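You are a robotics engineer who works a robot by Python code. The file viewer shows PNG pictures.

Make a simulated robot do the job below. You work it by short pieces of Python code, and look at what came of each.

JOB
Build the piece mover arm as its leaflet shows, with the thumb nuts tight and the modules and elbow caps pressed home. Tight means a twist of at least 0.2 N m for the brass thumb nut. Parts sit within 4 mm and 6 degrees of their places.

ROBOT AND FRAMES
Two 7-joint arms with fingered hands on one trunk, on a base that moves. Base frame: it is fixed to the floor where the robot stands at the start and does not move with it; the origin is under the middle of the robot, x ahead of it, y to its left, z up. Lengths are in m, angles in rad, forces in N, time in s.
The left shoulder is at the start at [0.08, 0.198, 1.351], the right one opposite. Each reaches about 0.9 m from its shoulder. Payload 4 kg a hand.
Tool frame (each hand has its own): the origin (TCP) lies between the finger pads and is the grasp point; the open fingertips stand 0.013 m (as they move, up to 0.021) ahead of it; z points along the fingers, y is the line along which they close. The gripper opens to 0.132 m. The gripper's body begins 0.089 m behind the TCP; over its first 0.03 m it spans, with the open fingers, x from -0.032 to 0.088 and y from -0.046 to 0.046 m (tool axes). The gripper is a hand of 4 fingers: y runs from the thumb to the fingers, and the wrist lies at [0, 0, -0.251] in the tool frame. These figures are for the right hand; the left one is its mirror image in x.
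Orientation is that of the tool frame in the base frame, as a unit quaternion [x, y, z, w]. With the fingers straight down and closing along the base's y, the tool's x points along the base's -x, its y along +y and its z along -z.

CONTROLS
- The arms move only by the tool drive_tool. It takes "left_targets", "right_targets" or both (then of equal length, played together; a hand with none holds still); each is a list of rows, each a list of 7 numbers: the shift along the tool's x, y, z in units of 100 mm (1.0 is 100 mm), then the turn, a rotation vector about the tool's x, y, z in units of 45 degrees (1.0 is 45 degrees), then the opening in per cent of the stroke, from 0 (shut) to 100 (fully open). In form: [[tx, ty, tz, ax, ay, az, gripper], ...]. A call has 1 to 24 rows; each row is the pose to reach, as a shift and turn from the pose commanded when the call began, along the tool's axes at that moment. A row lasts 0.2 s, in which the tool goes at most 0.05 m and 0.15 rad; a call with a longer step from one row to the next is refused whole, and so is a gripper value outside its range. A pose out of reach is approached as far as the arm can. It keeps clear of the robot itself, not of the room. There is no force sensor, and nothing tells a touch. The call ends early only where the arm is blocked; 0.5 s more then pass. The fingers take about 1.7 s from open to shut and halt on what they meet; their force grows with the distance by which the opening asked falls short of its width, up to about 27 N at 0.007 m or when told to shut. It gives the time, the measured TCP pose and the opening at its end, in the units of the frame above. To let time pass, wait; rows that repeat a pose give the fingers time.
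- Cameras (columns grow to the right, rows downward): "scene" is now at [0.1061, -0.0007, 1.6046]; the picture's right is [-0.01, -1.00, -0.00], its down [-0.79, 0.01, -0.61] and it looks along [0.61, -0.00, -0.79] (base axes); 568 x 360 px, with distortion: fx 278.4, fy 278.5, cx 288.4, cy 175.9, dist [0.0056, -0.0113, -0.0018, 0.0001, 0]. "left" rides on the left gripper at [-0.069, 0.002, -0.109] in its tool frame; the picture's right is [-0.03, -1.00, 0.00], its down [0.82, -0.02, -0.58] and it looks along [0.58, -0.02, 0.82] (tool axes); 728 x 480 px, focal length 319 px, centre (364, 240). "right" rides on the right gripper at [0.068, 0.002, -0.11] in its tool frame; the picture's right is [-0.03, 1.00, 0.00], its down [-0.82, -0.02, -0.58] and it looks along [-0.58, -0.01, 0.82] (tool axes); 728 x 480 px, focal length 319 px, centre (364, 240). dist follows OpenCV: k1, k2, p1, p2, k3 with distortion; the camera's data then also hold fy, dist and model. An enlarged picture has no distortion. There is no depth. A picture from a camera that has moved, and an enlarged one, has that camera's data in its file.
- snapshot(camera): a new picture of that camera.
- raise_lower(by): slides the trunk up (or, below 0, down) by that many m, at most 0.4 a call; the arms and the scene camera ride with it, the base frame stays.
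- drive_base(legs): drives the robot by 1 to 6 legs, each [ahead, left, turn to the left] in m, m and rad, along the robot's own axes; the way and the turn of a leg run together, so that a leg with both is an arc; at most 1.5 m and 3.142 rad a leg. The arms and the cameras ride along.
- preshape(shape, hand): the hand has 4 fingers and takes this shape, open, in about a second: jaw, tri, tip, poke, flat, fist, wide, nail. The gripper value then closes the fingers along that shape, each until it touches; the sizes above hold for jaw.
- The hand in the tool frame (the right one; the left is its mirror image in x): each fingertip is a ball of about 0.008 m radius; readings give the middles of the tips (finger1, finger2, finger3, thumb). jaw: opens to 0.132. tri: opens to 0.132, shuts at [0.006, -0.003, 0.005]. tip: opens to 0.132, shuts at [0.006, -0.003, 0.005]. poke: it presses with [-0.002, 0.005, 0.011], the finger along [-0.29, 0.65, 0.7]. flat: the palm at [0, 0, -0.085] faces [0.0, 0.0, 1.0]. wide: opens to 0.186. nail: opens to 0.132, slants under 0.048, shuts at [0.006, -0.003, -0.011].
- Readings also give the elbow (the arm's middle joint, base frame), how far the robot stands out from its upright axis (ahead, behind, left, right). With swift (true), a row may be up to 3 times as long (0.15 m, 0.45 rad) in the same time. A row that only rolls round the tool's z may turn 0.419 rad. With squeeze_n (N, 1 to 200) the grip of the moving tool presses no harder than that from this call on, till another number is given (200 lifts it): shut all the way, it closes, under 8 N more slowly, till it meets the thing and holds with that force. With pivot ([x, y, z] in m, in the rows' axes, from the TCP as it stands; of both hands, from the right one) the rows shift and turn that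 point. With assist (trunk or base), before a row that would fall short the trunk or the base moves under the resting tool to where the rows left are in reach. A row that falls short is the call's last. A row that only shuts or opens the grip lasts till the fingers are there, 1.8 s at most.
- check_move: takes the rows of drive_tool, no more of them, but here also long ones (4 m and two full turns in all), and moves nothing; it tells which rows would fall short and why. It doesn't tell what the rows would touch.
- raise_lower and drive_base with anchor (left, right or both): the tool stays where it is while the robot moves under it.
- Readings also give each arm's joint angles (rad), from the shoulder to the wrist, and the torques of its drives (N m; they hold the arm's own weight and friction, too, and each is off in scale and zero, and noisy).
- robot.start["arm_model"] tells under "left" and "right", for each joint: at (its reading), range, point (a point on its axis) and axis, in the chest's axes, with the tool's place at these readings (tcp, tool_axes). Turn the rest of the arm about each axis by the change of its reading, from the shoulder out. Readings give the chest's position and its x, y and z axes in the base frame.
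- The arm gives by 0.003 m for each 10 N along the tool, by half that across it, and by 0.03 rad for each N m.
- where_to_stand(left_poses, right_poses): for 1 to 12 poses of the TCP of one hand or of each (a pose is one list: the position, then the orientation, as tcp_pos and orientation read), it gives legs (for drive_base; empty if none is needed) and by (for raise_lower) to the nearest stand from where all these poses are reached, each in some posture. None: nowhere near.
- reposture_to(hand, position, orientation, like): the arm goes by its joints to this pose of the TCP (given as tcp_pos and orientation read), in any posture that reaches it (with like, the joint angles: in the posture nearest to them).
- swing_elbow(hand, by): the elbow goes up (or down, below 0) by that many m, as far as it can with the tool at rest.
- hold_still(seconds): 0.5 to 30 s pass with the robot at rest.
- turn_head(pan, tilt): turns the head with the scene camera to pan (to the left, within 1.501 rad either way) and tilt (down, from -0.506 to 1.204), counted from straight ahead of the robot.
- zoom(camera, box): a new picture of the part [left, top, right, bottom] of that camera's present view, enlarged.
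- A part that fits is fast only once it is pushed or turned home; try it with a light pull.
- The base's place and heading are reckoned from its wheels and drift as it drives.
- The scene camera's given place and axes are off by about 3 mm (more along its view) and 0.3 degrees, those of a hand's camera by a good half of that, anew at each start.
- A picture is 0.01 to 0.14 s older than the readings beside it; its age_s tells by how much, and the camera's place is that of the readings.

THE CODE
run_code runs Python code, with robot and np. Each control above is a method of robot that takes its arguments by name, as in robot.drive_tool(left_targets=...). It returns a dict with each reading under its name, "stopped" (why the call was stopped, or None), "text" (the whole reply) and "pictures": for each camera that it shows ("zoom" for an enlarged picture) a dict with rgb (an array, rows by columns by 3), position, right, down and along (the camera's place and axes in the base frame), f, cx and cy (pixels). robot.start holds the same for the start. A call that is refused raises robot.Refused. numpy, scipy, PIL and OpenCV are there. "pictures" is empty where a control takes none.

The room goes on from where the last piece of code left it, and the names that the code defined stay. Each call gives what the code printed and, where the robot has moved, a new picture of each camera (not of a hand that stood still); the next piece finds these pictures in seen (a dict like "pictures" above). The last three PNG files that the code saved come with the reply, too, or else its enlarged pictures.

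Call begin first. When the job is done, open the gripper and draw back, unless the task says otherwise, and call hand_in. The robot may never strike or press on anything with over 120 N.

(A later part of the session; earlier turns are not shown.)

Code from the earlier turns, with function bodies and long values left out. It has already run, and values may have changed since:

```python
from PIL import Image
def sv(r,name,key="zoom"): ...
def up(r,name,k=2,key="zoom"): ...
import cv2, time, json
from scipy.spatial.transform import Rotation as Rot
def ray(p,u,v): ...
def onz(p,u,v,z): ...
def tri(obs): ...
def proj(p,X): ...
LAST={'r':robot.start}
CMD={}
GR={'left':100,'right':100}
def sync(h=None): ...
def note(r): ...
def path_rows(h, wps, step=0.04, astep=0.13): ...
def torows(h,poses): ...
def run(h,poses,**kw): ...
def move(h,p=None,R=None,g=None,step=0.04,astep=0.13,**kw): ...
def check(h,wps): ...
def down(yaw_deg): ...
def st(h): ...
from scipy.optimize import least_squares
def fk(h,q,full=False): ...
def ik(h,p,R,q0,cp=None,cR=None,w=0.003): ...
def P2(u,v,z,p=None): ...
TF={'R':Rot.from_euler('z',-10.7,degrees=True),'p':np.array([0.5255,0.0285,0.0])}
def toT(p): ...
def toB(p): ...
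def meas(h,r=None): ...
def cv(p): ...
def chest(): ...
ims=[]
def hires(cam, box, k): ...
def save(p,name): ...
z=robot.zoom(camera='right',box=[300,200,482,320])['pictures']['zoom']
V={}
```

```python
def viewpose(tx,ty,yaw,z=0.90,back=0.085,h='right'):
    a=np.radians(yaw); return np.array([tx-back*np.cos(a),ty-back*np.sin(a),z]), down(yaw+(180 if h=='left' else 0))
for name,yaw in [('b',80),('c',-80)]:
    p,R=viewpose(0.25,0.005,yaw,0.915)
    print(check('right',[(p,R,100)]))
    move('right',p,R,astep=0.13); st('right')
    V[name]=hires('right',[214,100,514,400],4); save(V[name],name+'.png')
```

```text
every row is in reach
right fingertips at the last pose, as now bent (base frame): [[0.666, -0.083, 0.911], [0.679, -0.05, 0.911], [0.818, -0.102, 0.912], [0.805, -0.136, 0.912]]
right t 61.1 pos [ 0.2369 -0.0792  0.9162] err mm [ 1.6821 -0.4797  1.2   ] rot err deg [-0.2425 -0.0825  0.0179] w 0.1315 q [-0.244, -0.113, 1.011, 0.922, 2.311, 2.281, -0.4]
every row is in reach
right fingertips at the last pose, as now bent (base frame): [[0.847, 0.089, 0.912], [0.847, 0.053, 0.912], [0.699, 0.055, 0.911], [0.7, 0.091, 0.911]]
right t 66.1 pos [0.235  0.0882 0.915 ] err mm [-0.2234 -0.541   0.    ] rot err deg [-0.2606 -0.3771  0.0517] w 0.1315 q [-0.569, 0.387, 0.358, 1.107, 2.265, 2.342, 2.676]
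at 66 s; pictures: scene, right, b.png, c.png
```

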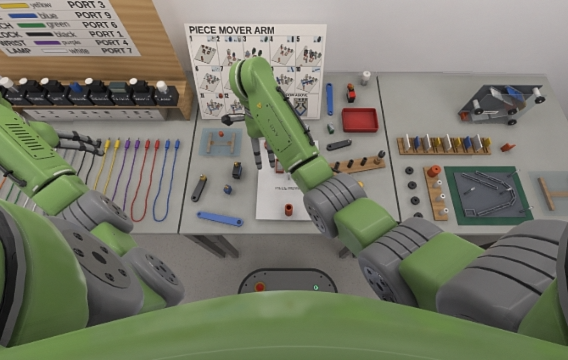

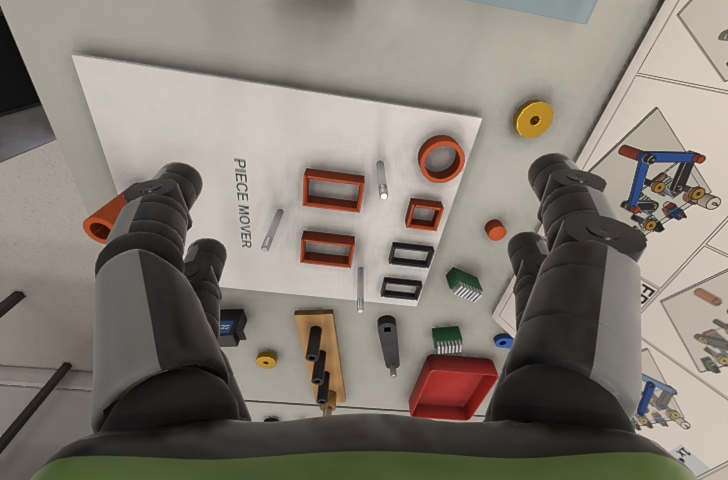

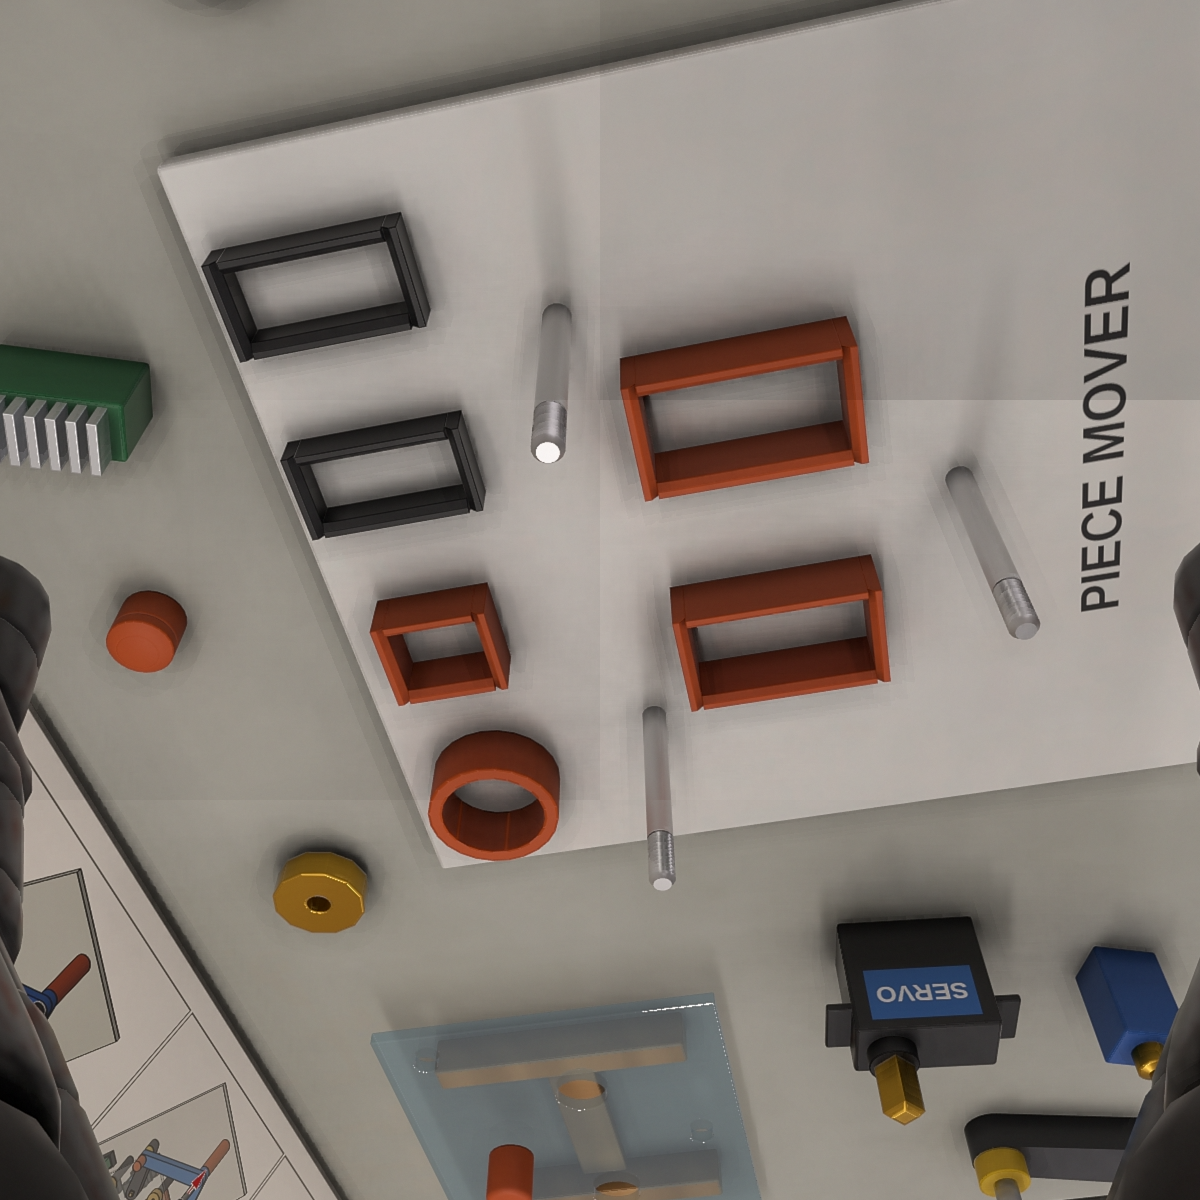

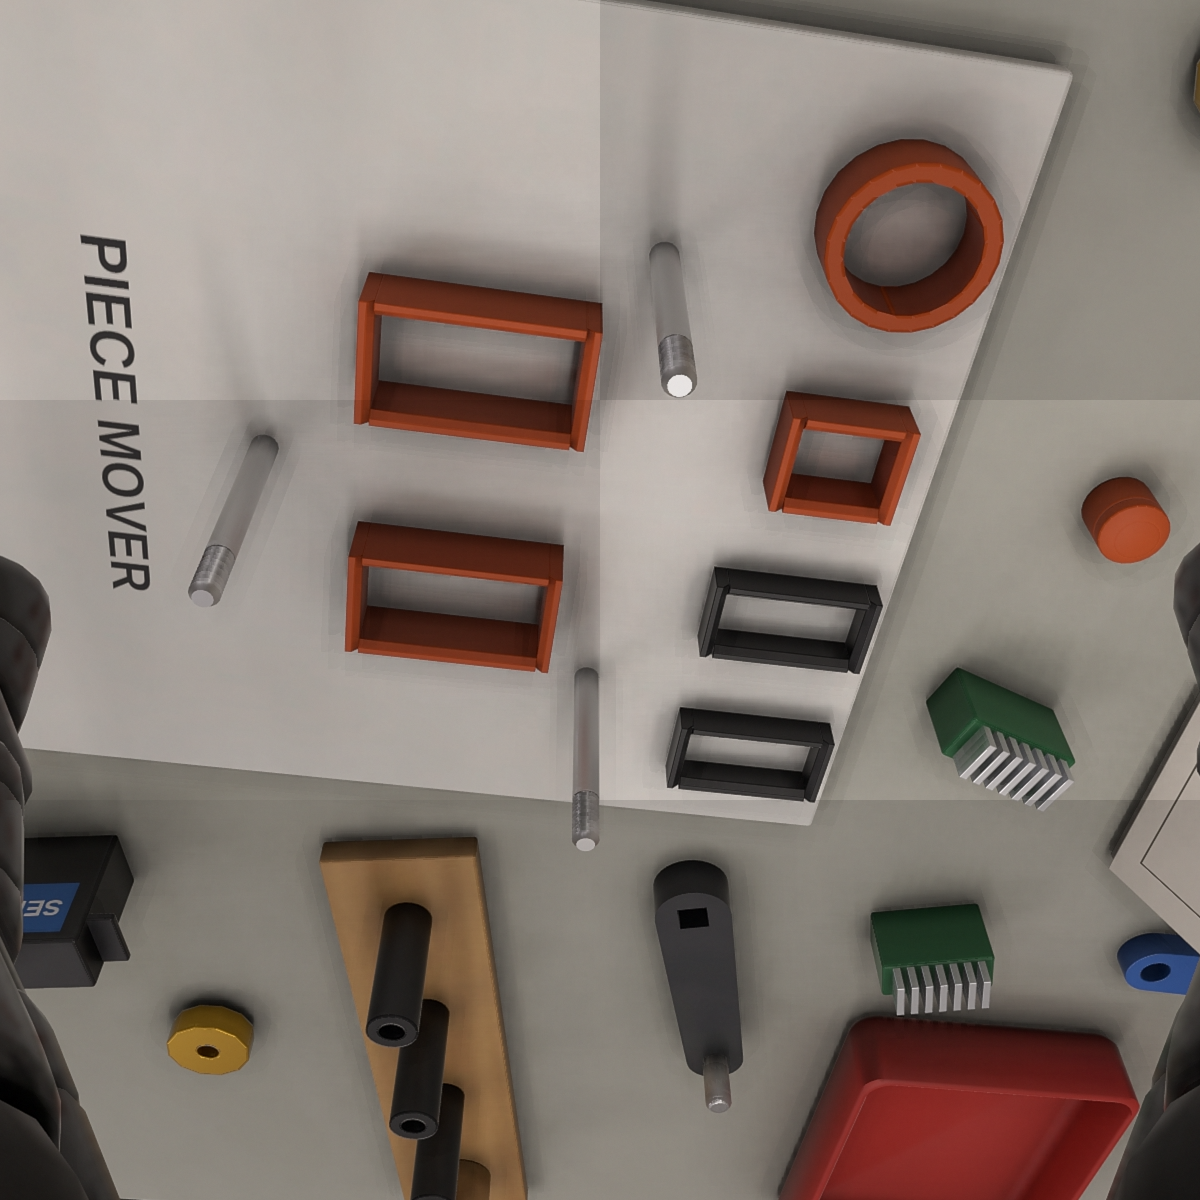

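```python
obs={
'sF':dict(a=(669,518),b=(1024,631),c=(203,598)),
'sL':dict(a=(926,816),b=(662,884),c=(679,385)),
'sR':dict(a=(413,828),b=(547,452),c=(585,844)),
'BR':dict(a=(306,852),b=(160,170),c=(811,825)),
'BL':dict(a=(1019,836),b=(444,867),c=(1072,73)),
'svR_fr':dict(a=(459,503),b=(856,332),c=(345,651)),
'svR_fl':dict(a=(585,500),b=(869,463),c=(349,554)),
'svR_br':dict(a=(477,666),b=(621,371),c=(547,672)),
'svR_bl':dict(a=(591,664),b=(646,500),c=(563,575)),
'svL_fr':dict(a=(733,497),b=(879,584),c=(354,423)),
'svL_fl':dict(a=(863,494),b=(890,681),c=(359,298)),
'svL_br':dict(a=(732,660),b=(671,616),c=(583,451)),
'svL_bl':dict(a=(847,657),b=(693,711),c=(602,326)),
'va_br':dict(a=(687,853),b=(371,629),c=(890,525)),
'va_bl':dict(a=(773,851),b=(402,705),c=(920,432)),
'va_fl':dict(a=(776,781),b=(507,688),c=(791,416)),
'g1_br':dict(a=(521,860),b=(282,459),c=(859,673)),
'g1_bl':dict(a=(596,858),b=(315,540),c=(882,602)),
'g2_br':dict(a=(360,863),b=(202,266),c=(814,802)),
'g2_bl':dict(a=(436,862),b=(243,361),c=(834,741)),
'ring':dict(a=(924,818),b=(493,812),c=(914,247)),
'nut':dict(a=(1015,931),b=(318,904)),
'cap':dict(a=(682,962),b=(142,645),c=(1132,535)),
}
PT={}
for k,o in obs.items():
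    X,e=tri([(V[n],*uv) for n,uv in o.items()]); PT[k]=X; print(k,X*1000,e)
for n in V:
    p=V[n]; tp,tR=p['meas']; print(n,tR.inv().apply(p['position']-tp),tR.inv().apply(p['right']),tR.inv().apply(p['along']))
```

```text
sF [175.6715  10.6655 844.0872] [0.91, 0.65, 0.59]
sL [251.9181  64.7503 844.1983] [1.14, 0.89, 0.53]
sR [252.2801 -42.9901 844.1369] [1.03, 0.6, 0.7]
BR [318.6988 -86.2558 790.5222] [1.2, 0.57, 1.0]
BL [318.0308 108.965  790.4236] [1.1, 0.73, 0.69]
svR_fr [196.2988 -32.7917 803.3922] [1.13, 0.77, 0.57]
svR_fl [196.1284  -5.1463 804.684 ] [0.41, 0.19, 0.37]
svR_br [241.9392 -33.0334 802.4918] [1.25, 0.87, 0.76]
svR_bl [241.8394  -5.0062 803.6929] [0.62, 0.48, 0.32]
svL_fr [196.2789  26.1583 804.0811] [0.23, 0.24, 0.15]
svL_fl [196.0863  53.3462 804.788 ] [0.46, 0.39, 0.14]
svL_br [241.8237  26.7109 803.4016] [0.74, 0.2, 0.63]
svL_bl [241.4551  54.0366 803.8822] [0.8, 0.67, 0.31]
va_br [308.3776  17.5158 802.4001] [0.9, 0.34, 0.79]
va_bl [307.9717  40.2018 802.6633] [0.89, 0.51, 0.7]
va_fl [282.1159  39.7704 802.7036] [0.74, 0.81, 0.15]
g1_br [314.3352 -26.4439 798.5399] [1.01, 0.48, 0.78]
g1_bl [314.1793  -5.9183 798.3799] [1.01, 0.76, 0.45]
g2_br [314.4705 -69.6184 798.6077] [1.21, 0.73, 0.79]
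g2_bl [314.4172 -49.1061 798.2108] [0.75, 0.46, 0.49]
ring [295.4692  77.8528 803.6233] [0.73, 0.53, 0.4]
nut [354.7563 113.5308 792.9801] [1.14, 1.14]
cap [365.3474  17.36   793.8837] [1.32, 0.76, 0.82]
a [ 0.0677  0.003  -0.1091] [-0.0231  0.9998 -0.0005] [-0.5763 -0.0129  0.8172]
b [ 0.0682  0.0027 -0.1099] [-0.0263  0.9996  0.0016] [-0.5796 -0.0165  0.8148]
c [ 0.069   0.0023 -0.1114] [-0.0272  0.9997 -0.0002] [-0.5769 -0.0156  0.8167]
at 66 s; pictures: none, as the robot has not moved
```

```python
for n in V:
    p=V[n]; tp,tR=p['cmd']; print(n,tR.inv().apply(p['position']-tp),tR.inv().apply(p['right']),tR.inv().apply(p['along']))
def camR(p): return np.array([p['right'],p['down'],p['along']]).T
def adj(p,x):
    # x: shift (m) and rotvec in camera axes
    q=dict(p); R=camR(p); U,_,Wt=np.linalg.svd(R); R=U@Wt
    q['position']=p['position']+R@x[:3]; R2=R@cv2.Rodrigues(np.array(x[3:6],float))[0]
    q['right'],q['down'],q['along']=R2.T; return q
keys=[k for k in obs if not k.startswith(('sv','va','g'))]
def ba(perview):
    names=list(V)
    def f(x):
        res=[x[:3]/0.002,x[3:6]/0.003]; Vs={}
        for i,n in enumerate(names):
            d=x[6+6*i:12+6*i]; Vs[n]=adj(V[n],x[:6]+d); res+= [d[:3]/perview,d[3:]/(perview*3)]
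        o=6+6*len(names)
        for i,k in enumerate(keys):
            for n,uv in obs[k].items(): res.append((proj(Vs[n],x[o+3*i:o+3*i+3])-uv)/1.0)
        return np.concatenate(res)
    x0=np.r_[np.zeros(6+6*len(names)),np.concatenate([PT[k] for k in keys])]
    s=least_squares(f,x0,x_scale=1e-3); print(perview,'cost',s.cost,s.x[:6]*1000,s.x[6:24].reshape(3,6)*1000); print(s.fun[24:].round(1)); print(s.x[24:].reshape(-1,3)*1000)
ba(1e-6); ba(1e-3)
```

```text
a [ 0.0683  0.0019 -0.1096] [-0.0287  0.9996 -0.0007] [-0.5778 -0.016   0.8161]
b [ 0.068   0.0012 -0.1114] [-0.0259  0.9996  0.0039] [-0.5764 -0.0181  0.817 ]
c [ 0.0691  0.0013 -0.111 ] [-0.0263  0.9997 -0.006 ] [-0.5815 -0.0104  0.8135]
1e-06 cost 36.474701016319685 [-0.4208 -7.1369 -5.3078  0.1732  0.8383  0.4499] [[ 0.      0.     -0.     -0.0001  0.      0.    ]
 [ 0.     -0.      0.      0.      0.      0.    ]
 [-0.     -0.      0.      0.     -0.     -0.    ]]
[-0.4 -0.6  0.3  0.7  0.7  0.1  1.8  1.   0.2 -1.9 -0.1  0.5 -2.1  0.8  1.   0.6  0.9 -1.6 -1.5  1.4 -0.4  0.5 -1.2 -2.   1.   0.9 -0.7 -0.8 -0.7 -0.1  1.3
 -0.9 -0.8 -0.1 -0.1  0.8  1.1  1.8  0.7 -1.9 -0.4  2.2  0.1 -0.6 -0.8 -1.3]
[[171.951   11.0758 834.5749]
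 [252.2838  68.0506 834.5445]
 [252.7274 -45.5451 834.3919]
 [322.7811 -91.1692 777.7939]
 [322.1711 114.7211 777.7506]
 [298.2878  81.9528 791.6492]
 [360.4825 118.819  781.1497]
 [372.0766  18.0702 781.399 ]]
0.001 cost 5.7309888203720964 [ 0.129  -0.0766 -0.0597  0.8605 -0.2214 -0.1563] [[-0.093   0.575  -0.5186 -1.5783  0.8241 -0.1704]
 [ 0.1337 -0.1769  0.1475  1.1954 -0.5234  0.0033]
 [-0.0084 -0.4172  0.3561  1.2434 -0.522   0.0107]]
[-0.2  0.3  0.1 -0.  -0.1 -0.3  0.6  0.6 -0.  -0.7 -0.2  0.  -0.3 -0.2  0.4  0.1  0.6  0.1  0.3 -0.  -0.4  0.  -0.6 -0.  -0.6  0.1 -0.3  0.4 -0.3 -0.3  0.2
 -1.7 -0.5  0.9  0.3  0.7  0.3  0.6  0.2 -0.6 -0.3  0.5  0.4 -0.2  0.2 -0.2]
[[175.8207  10.8513 843.4724]
 [252.1393  65.0719 843.7229]
 [252.5216 -42.9162 843.5886]
 [319.0311 -86.2667 789.8236]
 [318.3605 109.3197 789.8605]
 [295.7487  78.2376 802.9938]
 [355.1785 113.5933 792.7666]
 [365.7654  17.5496 793.2784]]
at 66 s; pictures: none, as the robot has not moved
```

```python
from scipy.spatial import ConvexHull
from scipy.ndimage import map_coordinates, gaussian_filter
def Rz(a): c,s=np.cos(a),np.sin(a); return np.array([[c,-s,0],[s,c,0],[0,0,1.]])
def box(cx,cy,z0,z1,lx,ly):
    return np.array([[cx+a*lx/2,cy+b*ly/2,z] for z in (z0,z1) for a,b in((1,1),(1,-1),(-1,-1),(-1,1))])
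def circ(cx,cy,z,d,n=48,ph=0):
    a=np.linspace(0,2*np.pi,n,endpoint=False)+ph; return np.c_[cx+d/2*np.cos(a),cy+d/2*np.sin(a),np.full(n,z)]
def cyl(cx,cy,z0,z1,d,n=48): return np.vstack([circ(cx,cy,z0,d,n),circ(cx,cy,z1,d,n)])
def rect(cx,cy,z,lx,ly): return box(cx,cy,z,z,lx,ly)[:4]
def xf(prims,x):
    # x = px,py,pz (mm), rotvec tilt x,y (deg), yaw (deg); prims in mm -> metres in T
    R=cv2.Rodrigues(np.radians(np.array([x[3],x[4],0.])))[0]@Rz(np.radians(x[5]))
    return [(k,(v@R.T+np.array(x[:3]))/1000) for k,v in prims]
def edges(p,prims):
    out=[]
    for pi,(k,v) in enumerate(prims):
        uv=proj(p,v)
        if k=='hull': idx=list(ConvexHull(uv).vertices); prs=list(zip(idx,idx[1:]+idx[:1]))
        elif k=='loop': n=len(v); prs=[(i,(i+1)%n) for i in range(n)]
        else: prs=[(i,i+1) for i in range(len(v)-1)]
        out.append((uv,prs))
    return out
def search(p,prims,w,gap=8,thr=2.0,mask=None):
    if 'sm' not in p: p['sm']=gaussian_filter(p['rgb'].astype(np.float32)**0.75*4,(0.9,0.9,0))
    im=p['sm']; H,W=im.shape[:2]; I=[];J=[];T=[];N=[];U=[];off=0;PI=[]
    for pi,((uv,prs),(k,v)) in enumerate(zip(edges(p,prims),prims)):
        acc=gap/2
        for i,j in prs:
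            d=uv[j]-uv[i]; L=np.linalg.norm(d)
            if L<1e-6 or L>8000: continue
            while acc<L:
                t=acc/L; acc+=gap; q=uv[i]+d*t
                if not(w+3<q[0]<W-w-3 and w+3<q[1]<H-w-3): continue
                if mask is not None and mask[int(q[1]),int(q[0])]: continue
                I.append(off+i);J.append(off+j);T.append(t);N.append([d[1]/L,-d[0]/L]);U.append(q);PI.append(pi)
            acc-=L
        off+=len(v)
    if not I: return None
    I,J,T,N,U,PI=map(np.array,(I,J,T,N,U,PI)); s=np.arange(-w-1,w+1.01,0.5); Tn=N[:,::-1]*[1,-1]; prof=0
    for a in(-2,0,2):
        Q=U[:,None,:]+s[None,:,None]*N[:,None,:]+a*Tn[:,None,:]
        prof=prof+cv2.remap(im,Q[...,0].astype(np.float32),Q[...,1].astype(np.float32),cv2.INTER_LINEAR)/3
    g=np.linalg.norm(prof[:,2:]-prof[:,:-2],axis=2); s=s[1:-1]
    pk=(g[:,1:-1]>=g[:,2:])&(g[:,1:-1]>=g[:,:-2])
    sc=g[:,1:-1]*pk*np.exp(-0.5*(s[1:-1]/w)**2); m=sc.argmax(1)+1; ar=np.arange(len(m))
    a,b,c=g[ar,m-1],g[ar,m],g[ar,m+1]; d=s[m]+0.5*0.5*(a-c)/np.minimum(a-2*b+c,-1e-6); ok=sc.max(1)>thr
    return dict(I=I[ok],J=J[ok],T=T[ok],N=N[ok],Q=(U+d[:,None]*N)[ok],PI=PI[ok],n=len(ok))
def resid(p,prims,c):
    v=np.vstack([q for _,q in prims]); uv=proj(p,v)
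    return (((uv[c['I']]*(1-c['T'][:,None])+uv[c['J']]*c['T'][:,None])-c['Q'])*c['N']).sum(1)
def fit(fn,x0,sig,ws=(12,8,5,3,3),gap=8,verbose=True,thr=2.0,extra=None):
    # fn(x)-> list of (picture,prims); sig: prior sigma (0 = fixed)
    x0=np.array(x0,float); sig=np.array(sig,float); fr=sig>0; x=x0.copy()
    for w in ws:
        cs=[search(p,pr,w,gap,thr,p.get('mask')) for p,pr in fn(x)]
        def res(x): return np.concatenate([resid(p,pr,c) for (p,pr),c in zip(fn(x),cs) if c is not None])
        for it in range(2):
            r0=res(x); Jm=[]
            for i in np.where(fr)[0]:
                y=x.copy(); y[i]+=1e-3; Jm.append((res(y)-r0)/1e-3)
            Jm=np.array(Jm).T; dx=np.zeros(fr.sum()); Pm=np.diag(1/sig[fr]**2); sc=max(0.6,w/5)
            for k in range(12):
                rr=r0+Jm@dx; wt=1/(1+(rr/sc)**2)**1.5/4
                A=Jm.T@(Jm*wt[:,None])+Pm; dx=-np.linalg.solve(A,Jm.T@(wt*r0)+Pm@(x-x0)[fr])
            x[fr]+=dx
    r=res(x); sd=np.zeros(len(x)); sd[fr]=np.sqrt(np.diag(np.linalg.inv(A)))
    if verbose: print('fit: n',sum(c['n'] for c in cs if c),'inl',int((abs(r)<1.2).sum()),'med %.2f'%np.median(abs(r)))
    return x,sd
def overlay(p,prims,name=None,col=(0,255,0),crop=None,k=1,im=None,pad=60):
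    im=p['rgb'].copy() if im is None else im
    if k!=1: im=cv2.resize(im,None,fx=k,fy=k,interpolation=cv2.INTER_CUBIC)
    al=[]
    for uv,prs in edges(p,prims):
        uv=(uv+0.5)*k-0.5; al.append(uv)
        for i,j in prs:
            if np.abs(uv[[i,j]]).max()<1e4: cv2.line(im,tuple(int(a) for a in np.round(uv[i]*16)),tuple(int(a) for a in np.round(uv[j]*16)),col,1,cv2.LINE_AA,4)
    if crop is True:
        al=np.vstack(al); a=np.maximum(al.min(0)-pad,0).astype(int); b=(al.max(0)+pad).astype(int); im=im[a[1]:b[1],a[0]:b[0]]
    if name: save(im,name)
    return im
def adjm(p,x): return adj(p,np.r_[np.array(x[:3])/1000,np.radians(x[3:6])])
# plate model, mm; origin: middle of back edge on the plate's top
PM=dict(svx=-99.5,svy=29.6,svl=47.5,svw=27.5,svh=13.5,vax=-23.5,vay=17.5,val=26,vaw=22.5,vah=12.5,gx=-23,g1y=-27.5,g2y=-70.7,gl=38,gw=20.5,gh=8.5,
        rx=-23,ry=66.7,rd=33,rdi=25.5,rh=13.2,sFx=-143,sBx=-66.4,sBy=54,sh=53.8,sd=6,W=195.6)
PK=list(PM)
def plate(m):
    pr=[('hull',box(m['svx'],s*m['svy'],0,m['svh'],m['svl'],m['svw'])) for s in(1,-1)]
    pr+=[('hull',box(m['vax'],m['vay'],0,m['vah'],m['val'],m['vaw']))]
    pr+=[('hull',box(m['gx'],m[k],0,m['gh'],m['gl'],m['gw'])) for k in('g1y','g2y')]
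    pr+=[('hull',cyl(m['rx'],m['ry'],0,m['rh'],m['rd']))]
    for x,y in[(m['sFx'],0),(m['sBx'],m['sBy']),(m['sBx'],-m['sBy'])]:
        pr+=[('hull',np.vstack([cyl(x,y,0,m['sh']-1.2,m['sd'],24),circ(x,y,m['sh'],m['sd']-2.2,24)])),('loop',circ(x,y,m['sh'],m['sd']-2.2,24))]
    pr+=[('line',np.array([[-200,m['W']/2,0],[0,m['W']/2,0],[0,-m['W']/2,0],[-200,-m['W']/2,0]]))]
    return pr
PP=np.array([318.7,11.4,790,0,0,0.2])
def fn(x):
    pr=xf(plate(dict(zip(PK,x[6:6+len(PK)]))),x[:6]); o=6+len(PK)
    return [(adjm(V[n],x[o+6*i:o+6*i+6]),pr) for i,n in enumerate(V)]
for n in V: search(V[n],xf(plate(PM),PP),3)
x0=np.r_[PP,[PM[k] for k in PK],np.zeros(6*len(V))]; sig=np.r_[5,5,5,0,0,2,np.full(len(PK),3.),np.tile([.7,.7,.7,.2,.2,.2],len(V))]
t0=time.time(); x,sd=fit(fn,x0,sig); print(time.time()-t0)
print(x[:6],dict(zip(PK,x[6:].round(2))),x[6+len(PK):].reshape(-1,6))
for (p,pr),n in zip(fn(x),V): overlay(p,pr,n+'.png',crop=True)
```

```text
fit: n 2552 inl 2410 med 0.15
1.1387050151824951
[317.9914  10.9477 791.3252   0.       0.       0.1343] {'svx': np.float64(-99.48), 'svy': np.float64(29.39), 'svl': np.float64(45.78), 'svw': np.float64(26.12), 'svh': np.float64(13.85), 'vax': np.float64(-23.13), 'vay': np.float64(17.64), 'val': np.float64(26.16), 'vaw': np.float64(22.16), 'vah': np.float64(11.89), 'gx': np.float64(-23.16), 'g1y': np.float64(-27.43), 'g2y': np.float64(-70.52), 'gl': np.float64(37.84), 'gw': np.float64(20.13), 'gh': np.float64(8.02), 'rx': np.float64(-23.12), 'ry': np.float64(66.64), 'rd': np.float64(32.02), 'rdi': np.float64(25.5), 'rh': np.float64(13.85), 'sFx': np.float64(-142.57), 'sBx': np.float64(-66.16), 'sBy': np.float64(53.92), 'sh': np.float64(53.16), 'sd': np.float64(5.78), 'W': np.float64(195.13)} [[-0.2018  0.8752 -0.9742 -0.0225  0.0394  0.0071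]
 [ 0.0142 -0.4436  0.515   0.0136  0.1355  0.1687]
 [-0.0687 -0.614   0.3597 -0.0785 -0.1159 -0.0524]]
at 66 s; pictures: a.png, b.png, c.png
```

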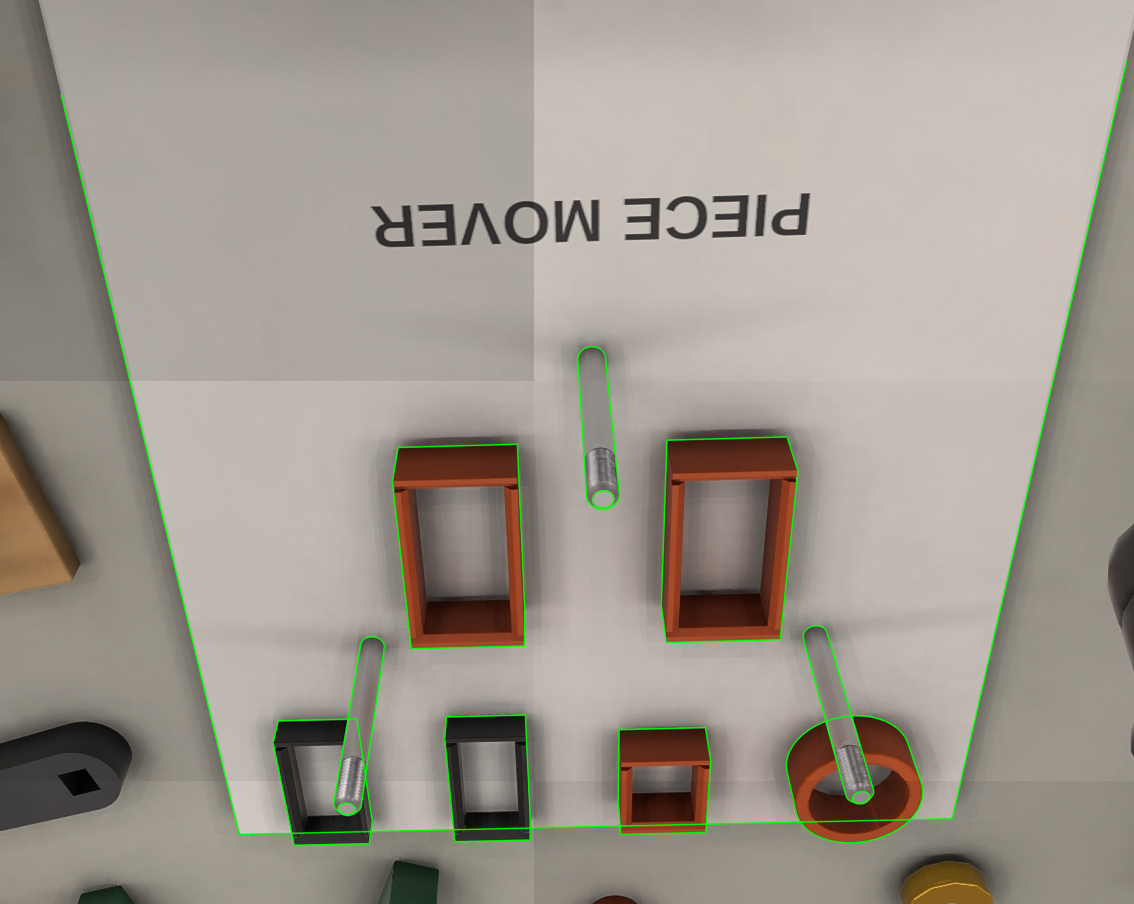

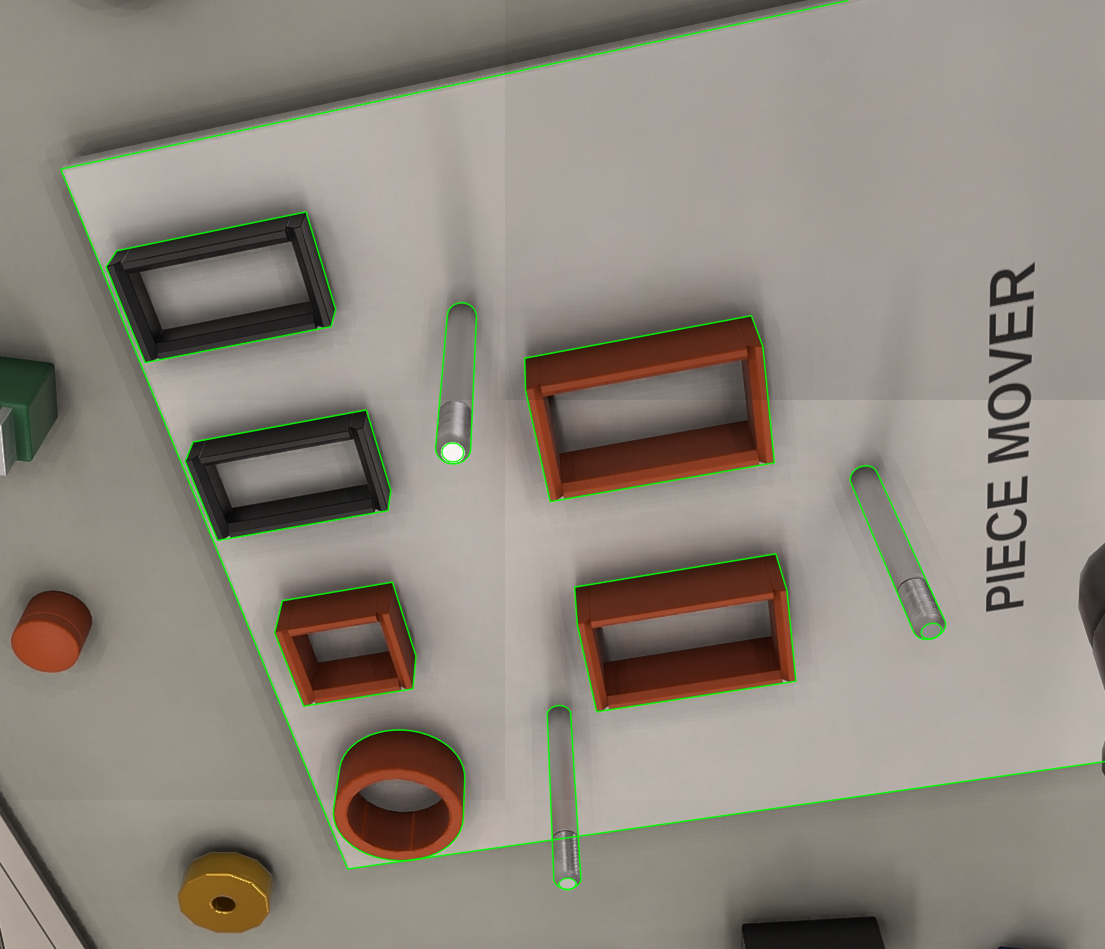

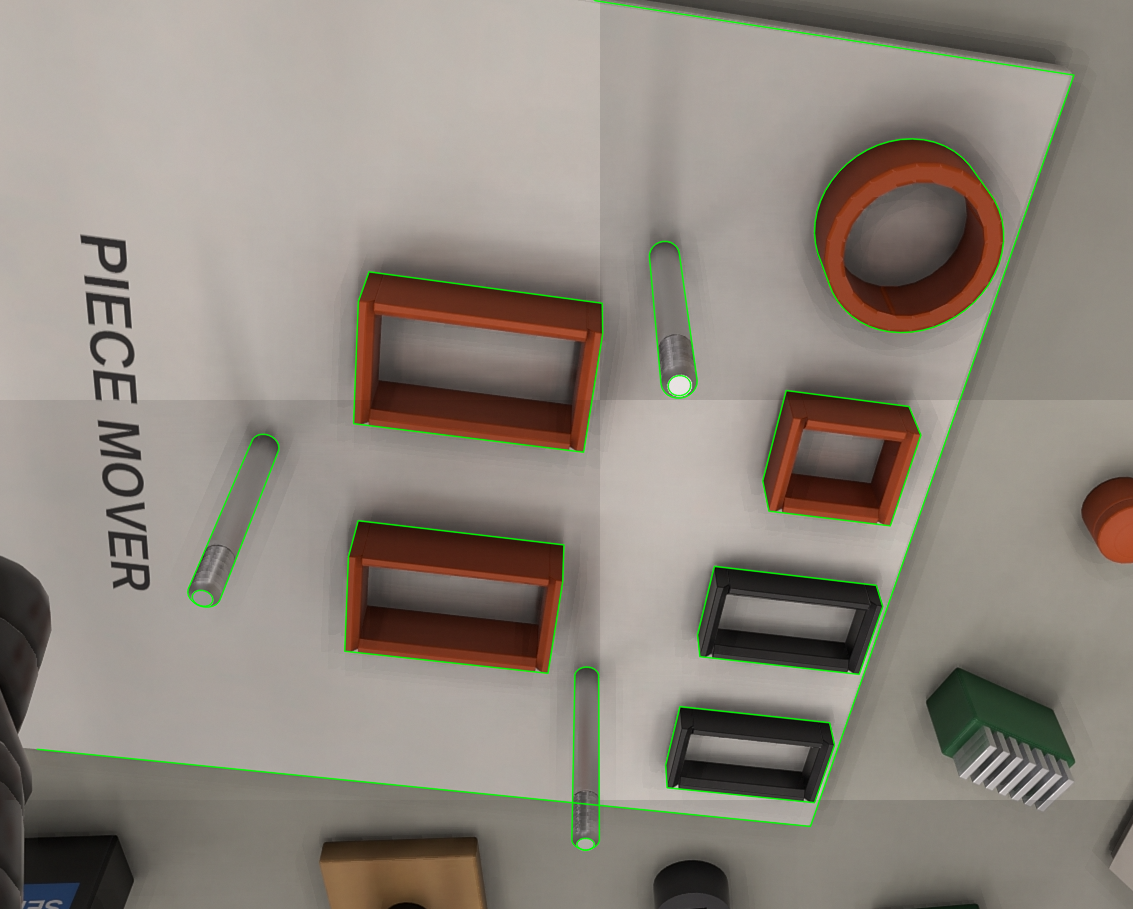

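```python
t0=time.time()
views=[(0.24,0.0,-40,0.97,0.12,0,0),(0.24,0.0,0,0.99,0.15,0,0),(0.24,0.06,0,0.90,0.08,0,0),(0.24,-0.06,0,0.90,0.08,0,0),(0.24,0,0,0.90,0.04,0,0),(0.24,0,40,0.92,0.13,0,-20),(0.24,0,90,0.92,0.0,0,20),(0.24,0,130,0.93,0.07,0,0),(0.24,0,40,0.92,0.08,20,0),(0.24,0,0,0.92,0.08,-20,0)]
for i,(tx,ty,yaw,z,back,rx,ry) in enumerate(views):
    p,R=viewpose(tx,ty,yaw,z,back); R=R*Rot.from_euler('xy',[rx,-ry],degrees=True)
    c=check('right',[(p,R,100)])
    if not c.startswith('every'): print(i,c[:200]); continue
    move('right',p,R); V['r%d'%i]=hires('right',[244,40,484,400],3)
print(time.time()-t0)
save(np.vstack([np.hstack([cv2.resize(V[k]['rgb'],None,fx=.4,fy=.4,interpolation=cv2.INTER_AREA) for k in ks]) for ks in ([k for k in V if k[0]=='r'][:4],[k for k in V if k[0]=='r'][-4:])]),'a.png')
```

```text
59.758124113082886
at 84 s; pictures: scene, right, a.png
```

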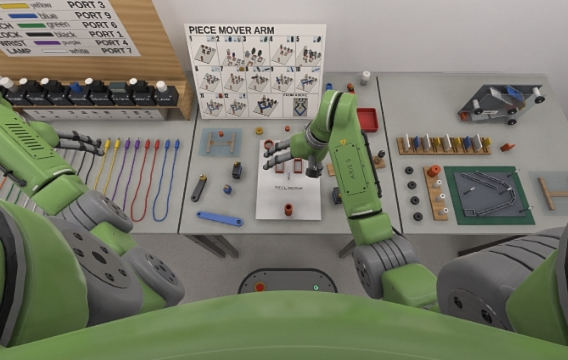

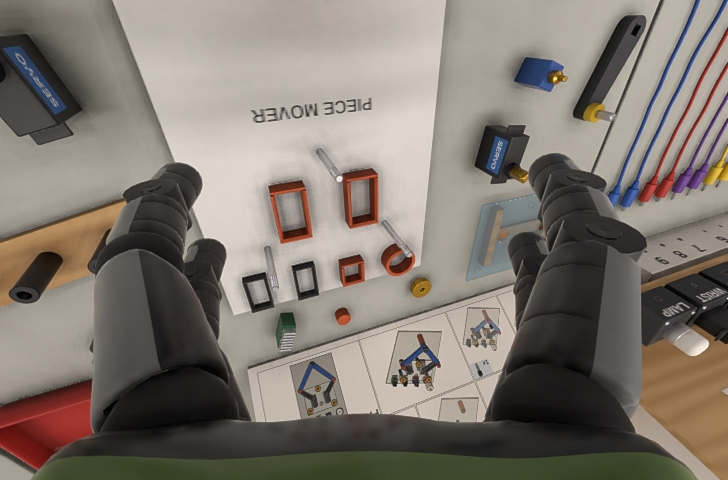

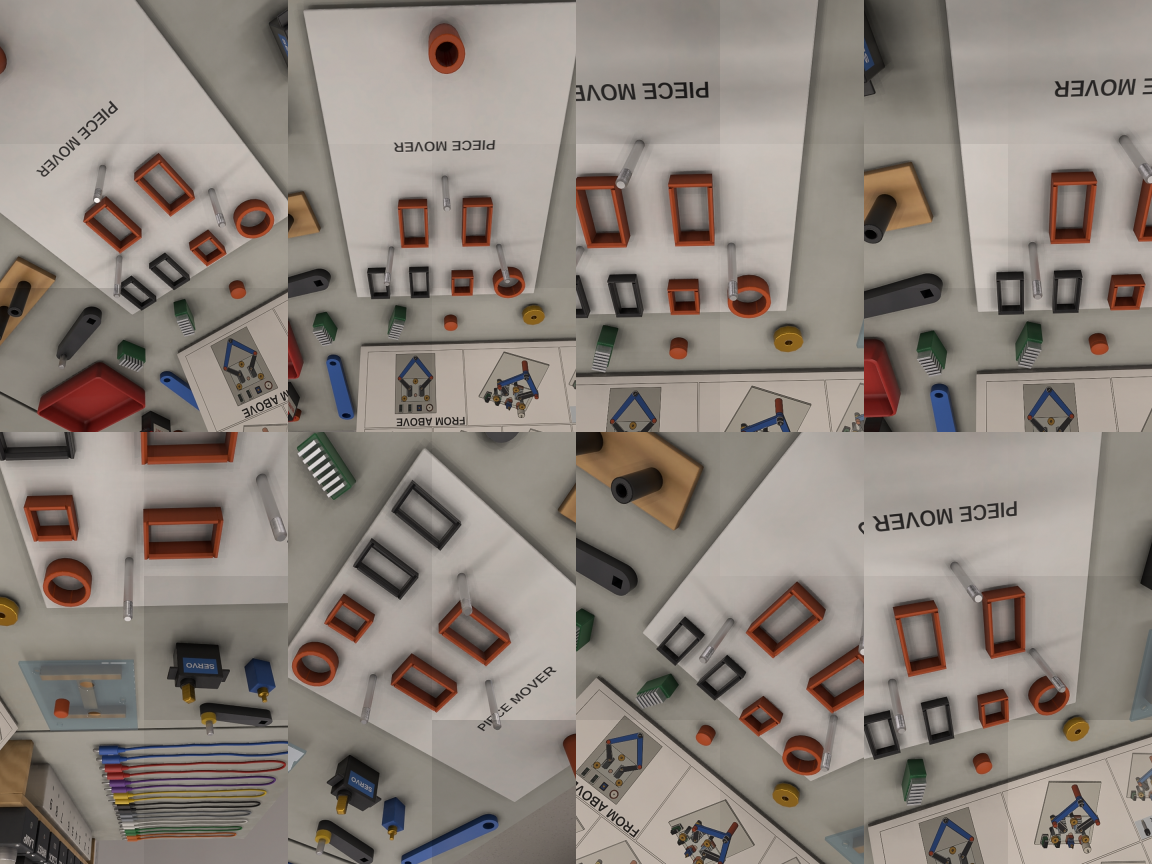

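```python
PM0=dict(zip(PK,x[6:6+len(PK)])); PP0=x[:6].copy()
def locate(p,prims,ws=(20,14,8,5,3,3),sig=(3,3,3,.5,.5,.5),verbose=False,x0=np.zeros(6)):
    x,sd=fit(lambda x:[(adjm(p,x),prims)],x0,sig,ws=ws,verbose=verbose); return adjm(p,x),x,sd
LV={}
for n in V:
    search(V[n],xf(plate(PM0),PP0),3)
    LV[n],xx,sd=locate(V[n],xf(plate(PM0),PP0),verbose=True); print(n,xx.round(2),sd.round(2))
def camT(p): 
    R=camR(p); U,_,Wt=np.linalg.svd(R); return p['position'],Rot.from_matrix(U@Wt)
def handeye(names,mode,free_scale=True):
    def f(x):
        out=[]; Rw=Rot.from_rotvec(np.radians(x[9:12])); s=1.0205+x[12]*free_scale; o=PP0[:3]/1000
        for n in names:
            pt,Rt=camT(LV[n]); pt=o+x[6:9]/1000+Rw.apply((pt-o)*s); Rt=Rw*Rt
            if mode=='cam': pm,Rm=camT(V[n]); e=Rm.inv().apply(pt-pm)*1000-x[:3]; er=np.degrees((Rm.inv()*Rt).as_rotvec())-x[3:6]
            else:
                pm,Rm=V[n][mode]; pc=CAM0[V[n]['cam']][0]; Rc=CAM0[V[n]['cam']][1]
                pm,Rm=pm+Rm.apply(pc),Rm*Rc; e=Rm.inv().apply(pt-pm)*1000-x[:3]; er=np.degrees((Rm.inv()*Rt).as_rotvec())-x[3:6]
            out.append(np.r_[e,er*4])
        return np.concatenate(out+[x[12:]*1e-3])
    s=least_squares(f,np.zeros(13)); r=s.fun[:-1].reshape(-1,6)/[1,1,1,4,4,4]
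    print(mode,'he',s.x[:6].round(2),'plate',s.x[6:12].round(2),'scale',1.0205+s.x[12]*free_scale,'rms',r.std(0).round(2)); return s.x,r
CAM0={}
ps=[V[n]['meas'][1].inv().apply(V[n]['position']-V[n]['meas'][0]) for n in V]
Rs=Rot.concatenate([V[n]['meas'][1].inv()*camT(V[n])[1] for n in V]); CAM0['right']=(np.mean(ps,0),Rs.mean()); print(CAM0['right'][0],np.std(ps,0))
for mode in['cam','meas','cmd']:
    for fs in (1,0): xx,rr=handeye(list(V),mode,fs)
print(rr.round(2))
```

```text
fit: n 807 inl 758 med 0.17
a [-0.23  1.   -0.99  0.    0.04  0.01] [0.21 0.23 0.09 0.04 0.04 0.02]
fit: n 888 inl 867 med 0.14
b [-0.02 -0.51  0.54  0.    0.14  0.17] [0.22 0.25 0.1  0.05 0.04 0.02]
fit: n 857 inl 787 med 0.13
c [-0.06 -0.76  0.4  -0.11 -0.12 -0.05] [0.21 0.23 0.1  0.05 0.04 0.02]
fit: n 532 inl 499 med 0.32
r0 [-0.55 -0.14  2.14 -0.16  0.13 -0.14] [0.5  0.68 0.24 0.11 0.08 0.05]
fit: n 482 inl 457 med 0.13
r1 [-0.8   0.13  2.27 -0.12  0.18  0.04] [0.6  0.67 0.25 0.1  0.09 0.05]
fit: n 525 inl 489 med 0.16
r2 [-1.03 -0.38  0.78 -0.   -0.11 -0.15] [0.31 0.38 0.16 0.08 0.07 0.05]
fit: n 447 inl 430 med 0.20
r3 [ 0.16 -0.84 -0.97 -0.16  0.25  0.14] [0.43 0.46 0.19 0.09 0.09 0.06]
fit: n 599 inl 558 med 0.17
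r4 [ 1.17  0.17  1.03  0.16  0.06 -0.16] [0.25 0.35 0.13 0.08 0.06 0.04]
fit: n 502 inl 398 med 0.21
r5 [-1.91  1.54  0.02 -0.31  0.27  0.22] [0.43 0.58 0.36 0.12 0.08 0.05]
fit: n 482 inl 471 med 0.11
r6 [-2.17 -1.7  -1.61 -0.13  0.13 -0.01] [0.41 0.33 0.14 0.07 0.09 0.05]
fit: n 647 inl 493 med 0.22
r7 [-0.95 -0.66 -0.08 -0.08 -0.09 -0.12] [0.48 0.45 0.22 0.09 0.1  0.05]
fit: n 547 inl 510 med 0.25
r8 [-1.02 -0.7   0.5  -0.29  0.18 -0.46] [0.36 0.44 0.18 0.09 0.07 0.05]
fit: n 562 inl 520 med 0.16
r9 [ 0.12  0.54 -0.4   0.16  0.19 -0.1 ] [0.35 0.37 0.19 0.08 0.07 0.04]
[ 0.069   0.0023 -0.1099] [0.0006 0.0008 0.0007]
cam he [-0.18 -1.2  -3.33 -0.11  0.01  0.05] plate [ 0.81 -0.09 -1.32 -0.   -0.06 -0.13] scale 1.0160193063905163 rms [0.72 0.48 0.83 0.13 0.13 0.17]
cam he [-0.22 -1.68 -3.82 -0.11  0.01  0.05] plate [ 1.2  -0.11 -2.29 -0.01 -0.06 -0.13] scale 1.0205 rms [0.74 0.5  0.83 0.13 0.12 0.17]
meas he [-0.03 -0.69 -5.19 -0.07 -0.05  0.13] plate [ 1.52 -0.39 -1.17 -0.03  0.01 -0.24] scale 1.0221167643490447 rms [0.87 0.74 0.74 0.12 0.12 0.15]
meas he [-0.02 -0.52 -5.01 -0.07 -0.05  0.13] plate [ 1.38 -0.38 -0.82 -0.03  0.01 -0.24] scale 1.0205 rms [0.86 0.74 0.75 0.12 0.12 0.15]
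cmd he [-0.24  0.56 -3.81 -0.07 -0.05  0.31] plate [ 0.32 -0.73 -0.33  0.02  0.13 -0.38] scale 1.0108374092001058 rms [0.69 0.68 0.6  0.19 0.23 0.18]
cmd he [-0.32 -0.46 -4.86 -0.07 -0.06  0.31] plate [ 1.16 -0.77 -2.42  0.01  0.13 -0.38] scale 1.0205 rms [0.79 0.69 0.63 0.2  0.23 0.18]
[[ 0.43  0.55 -0.17  0.2  -0.15  0.15]
 [-0.19  0.2   0.63  0.17 -0.07  0.1 ]
 [ 0.48 -0.44  0.64 -0.26 -0.09  0.09]
 [-1.1  -0.68  0.19 -0.15  0.43  0.  ]
 [-0.64  0.42 -1.03 -0.04  0.33  0.02]
 [ 0.63  0.71  0.97  0.28 -0.16 -0.17]
 [-1.8  -1.26 -1.23 -0.05  0.45  0.39]
 [ 1.16  1.22  0.43  0.26 -0.27 -0.19]
 [ 0.38 -0.02 -0.05 -0.35 -0.08  0.24]
 [-0.54  0.18 -0.17  0.12 -0.14 -0.23]
 [ 0.01 -0.49  0.53 -0.16  0.04 -0.2 ]
 [ 0.55 -0.94 -0.16 -0.12 -0.15 -0.13]
 [ 0.62  0.55 -0.57  0.09 -0.13 -0.08]]
at 84 s; pictures: none, as the robot has not moved
```

```python
CAM={}; CAMFIX={}
def setcam(h,dp,dr,dcam):
    pc,Rc=CAM0[h]; CAM[h]=(pc+Rc.apply(np.array(dp)/1000),Rc*Rot.from_rotvec(np.radians(dr))); CAMFIX[h]=np.array(dcam,float)
setcam('right',[-0.15,-0.9,-4.5],[-0.08,-0.04,0.12],[-0.2,-1.3,-4.1,-0.1,0,0.05])
def setpose(p,pos,R):
    q=dict(p); q['position']=np.array(pos); q['right'],q['down'],q['along']=R.as_matrix().T; return q
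def best(p):
    h=p['cam']
    if h not in CAM: return p
    pc,Rc=CAM[h]; a=camT(adjm(p,CAMFIX[h])); L=[a]+[(P+R.apply(pc),R*Rc) for P,R in (p['meas'],p['cmd'])]
    Rm=Rot.concatenate([l[1] for l in L]).mean([1,1,0.3])
    # average the TCP, not the camera
    tp=np.mean([P-(R*Rc.inv()).apply(pc) for P,R in L],0)
    return setpose(p,tp+(Rm*Rc.inv()).apply(pc),Rm)
def tcpof(p):
    pc,Rc=CAM[p['cam']]; P,R=camT(p); Rt=R*Rc.inv(); return P-Rt.apply(pc),Rt
PM={k:v*1.0205 for k,v in PM0.items()}
BV={n:best(V[n]) for n in V}
print(tri([(BV['r1'],(447-288)/.4,56/.4),(BV['r0'],0,150)]))
print(onz(BV['r1'],(447-288)/.4,42/.4,0.79), onz(BV['r1'],(305-288)/.4,9/.4,0.79))
PM.update(px=-250,ph=60,pd=24,pdi=14,L=280,svli=41.2,svwi=21.2,vali=21.2,vawi=17.2,gli=33.2,gwi=15.2); PK=list(PM)
save(BV['r1'],'a.png')
```

```text
(array([0.0694, 0.0141, 0.7918]), [2.64, 2.64])
[0.0626 0.0128 0.79  ] [ 0.0392 -0.0872  0.79  ]
at 84 s; pictures: a.png
```

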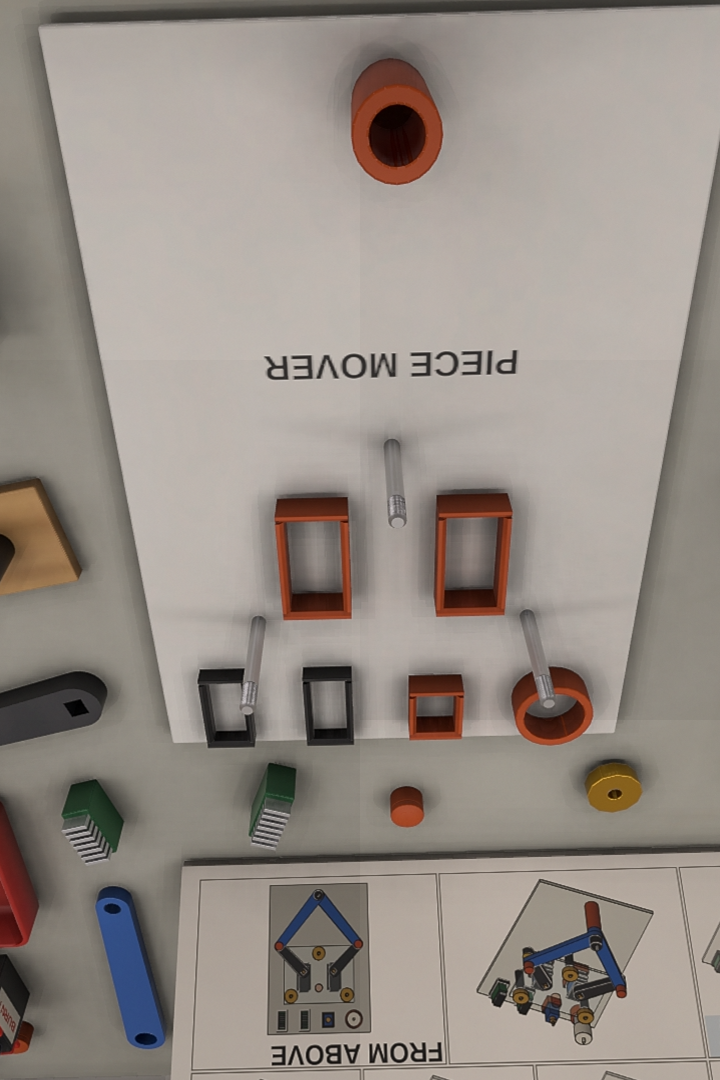

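```python
t0=time.time()
for n,(tx,ty,yaw,z,back) in {'p1':(0.12,0.01,80,0.95,0.09),'p2':(0.12,0.01,-60,0.95,0.06)}.items():
    p,R=viewpose(tx,ty,yaw,z,back); c=check('right',[(p,R,100)])
    if not c.startswith('every'): print(n,c[:200]); continue
    move('right',p,R); V[n]=hires('right',[214,40,514,400],3); BV[n]=best(V[n])
PARK={'right':(np.array([0.12,-0.40,0.97]),down(-10)),'left':(np.array([0.12,0.40,0.97]),down(190))}
move('right',*PARK['right']); st('right')
VL={}
views=[(0.24,0.1,0,0.97,0.12,0,0),(0.24,0.0,0,0.96,0.13,0,0),(0.24,0.06,0,0.90,0.08,0,0),(0.24,-0.04,0,0.90,0.08,0,0),(0.24,0,60,0.92,0.08,0,0),(0.24,0,-40,0.92,0.13,0,20),(0.24,0,-90,0.92,0.02,0,-20),(0.24,0,-130,0.93,0.07,0,0),(0.24,0,-80,0.92,0.08,0,0),(0.24,0,-40,0.92,0.08,20,0),(0.24,0,0,0.92,0.08,-20,0)]
for i,(tx,ty,yaw,z,back,rx,ry) in enumerate(views):
    p,R=viewpose(tx,ty,yaw,z,back,'left'); R=R*Rot.from_euler('xy',[rx,-ry],degrees=True)
    c=check('left',[(p,R,100)])
    if not c.startswith('every'): print(i,c[:200]); continue
    move('left',p,R); VL['l%d'%i]=hires('left',[244,40,484,400],3)
print(time.time()-t0); st('left')
save(np.hstack([BV['p1']['rgb'],BV['p2']['rgb']]),'a.png')
```

```text
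!! off right 0.1794 0.341
time: 92.9
left_tcp_pos: [0.7462, 0.5567, 0.9902]
left_orientation: [0.966, 0.259, -0.001, 0.001]
left_grip_width: 0.1319
left_shape: jaw
left_fingertips: [[-0.0182, 0.0732, 0.0054], [0.0182, 0.0744, 0.0046], [0.0178, -0.0736, 0.0046], [-0.0181, -0.0741, 0.005]]
left_joint angles: [0.834, 0.11, 0.93, 0.946, 2.049, 2.632, 0.346]
left_joint torques: [-0.57, 16.52, 17.21, 5.9, -0.14, 0.11, -0.02]
left_elbow: [0.5175, 0.3798, 1.1517]
right_tcp_pos: [0.5913, -0.2089, 0.965]
right_orientation: [0.344, 0.939, 0.003, -0.001]
right_grip_width: 0.1315
right_shape: jaw
right_fingertips: [[0.018, 0.0739, 
right t 92.9 pos [ 0.1087 -0.2211  0.965 ] err mm [0. 0. 0.] rot err deg [0. 0. 0.] w 0.1315 q [0.119, -0.7, 1.244, 1.466, 2.002, 2.697, 0.834]
86.58297109603882
left t 114.8 pos [0.1591 0.0009 0.9188] err mm [-0.8925  0.8558 -1.2   ] rot err deg [0.1997 0.2602 0.1705] w 0.1319 q [-0.33, -0.215, 0.719, 1.44, 2.646, 2.29, 1.164]
at 115 s; pictures: scene, right, left, a.png
```

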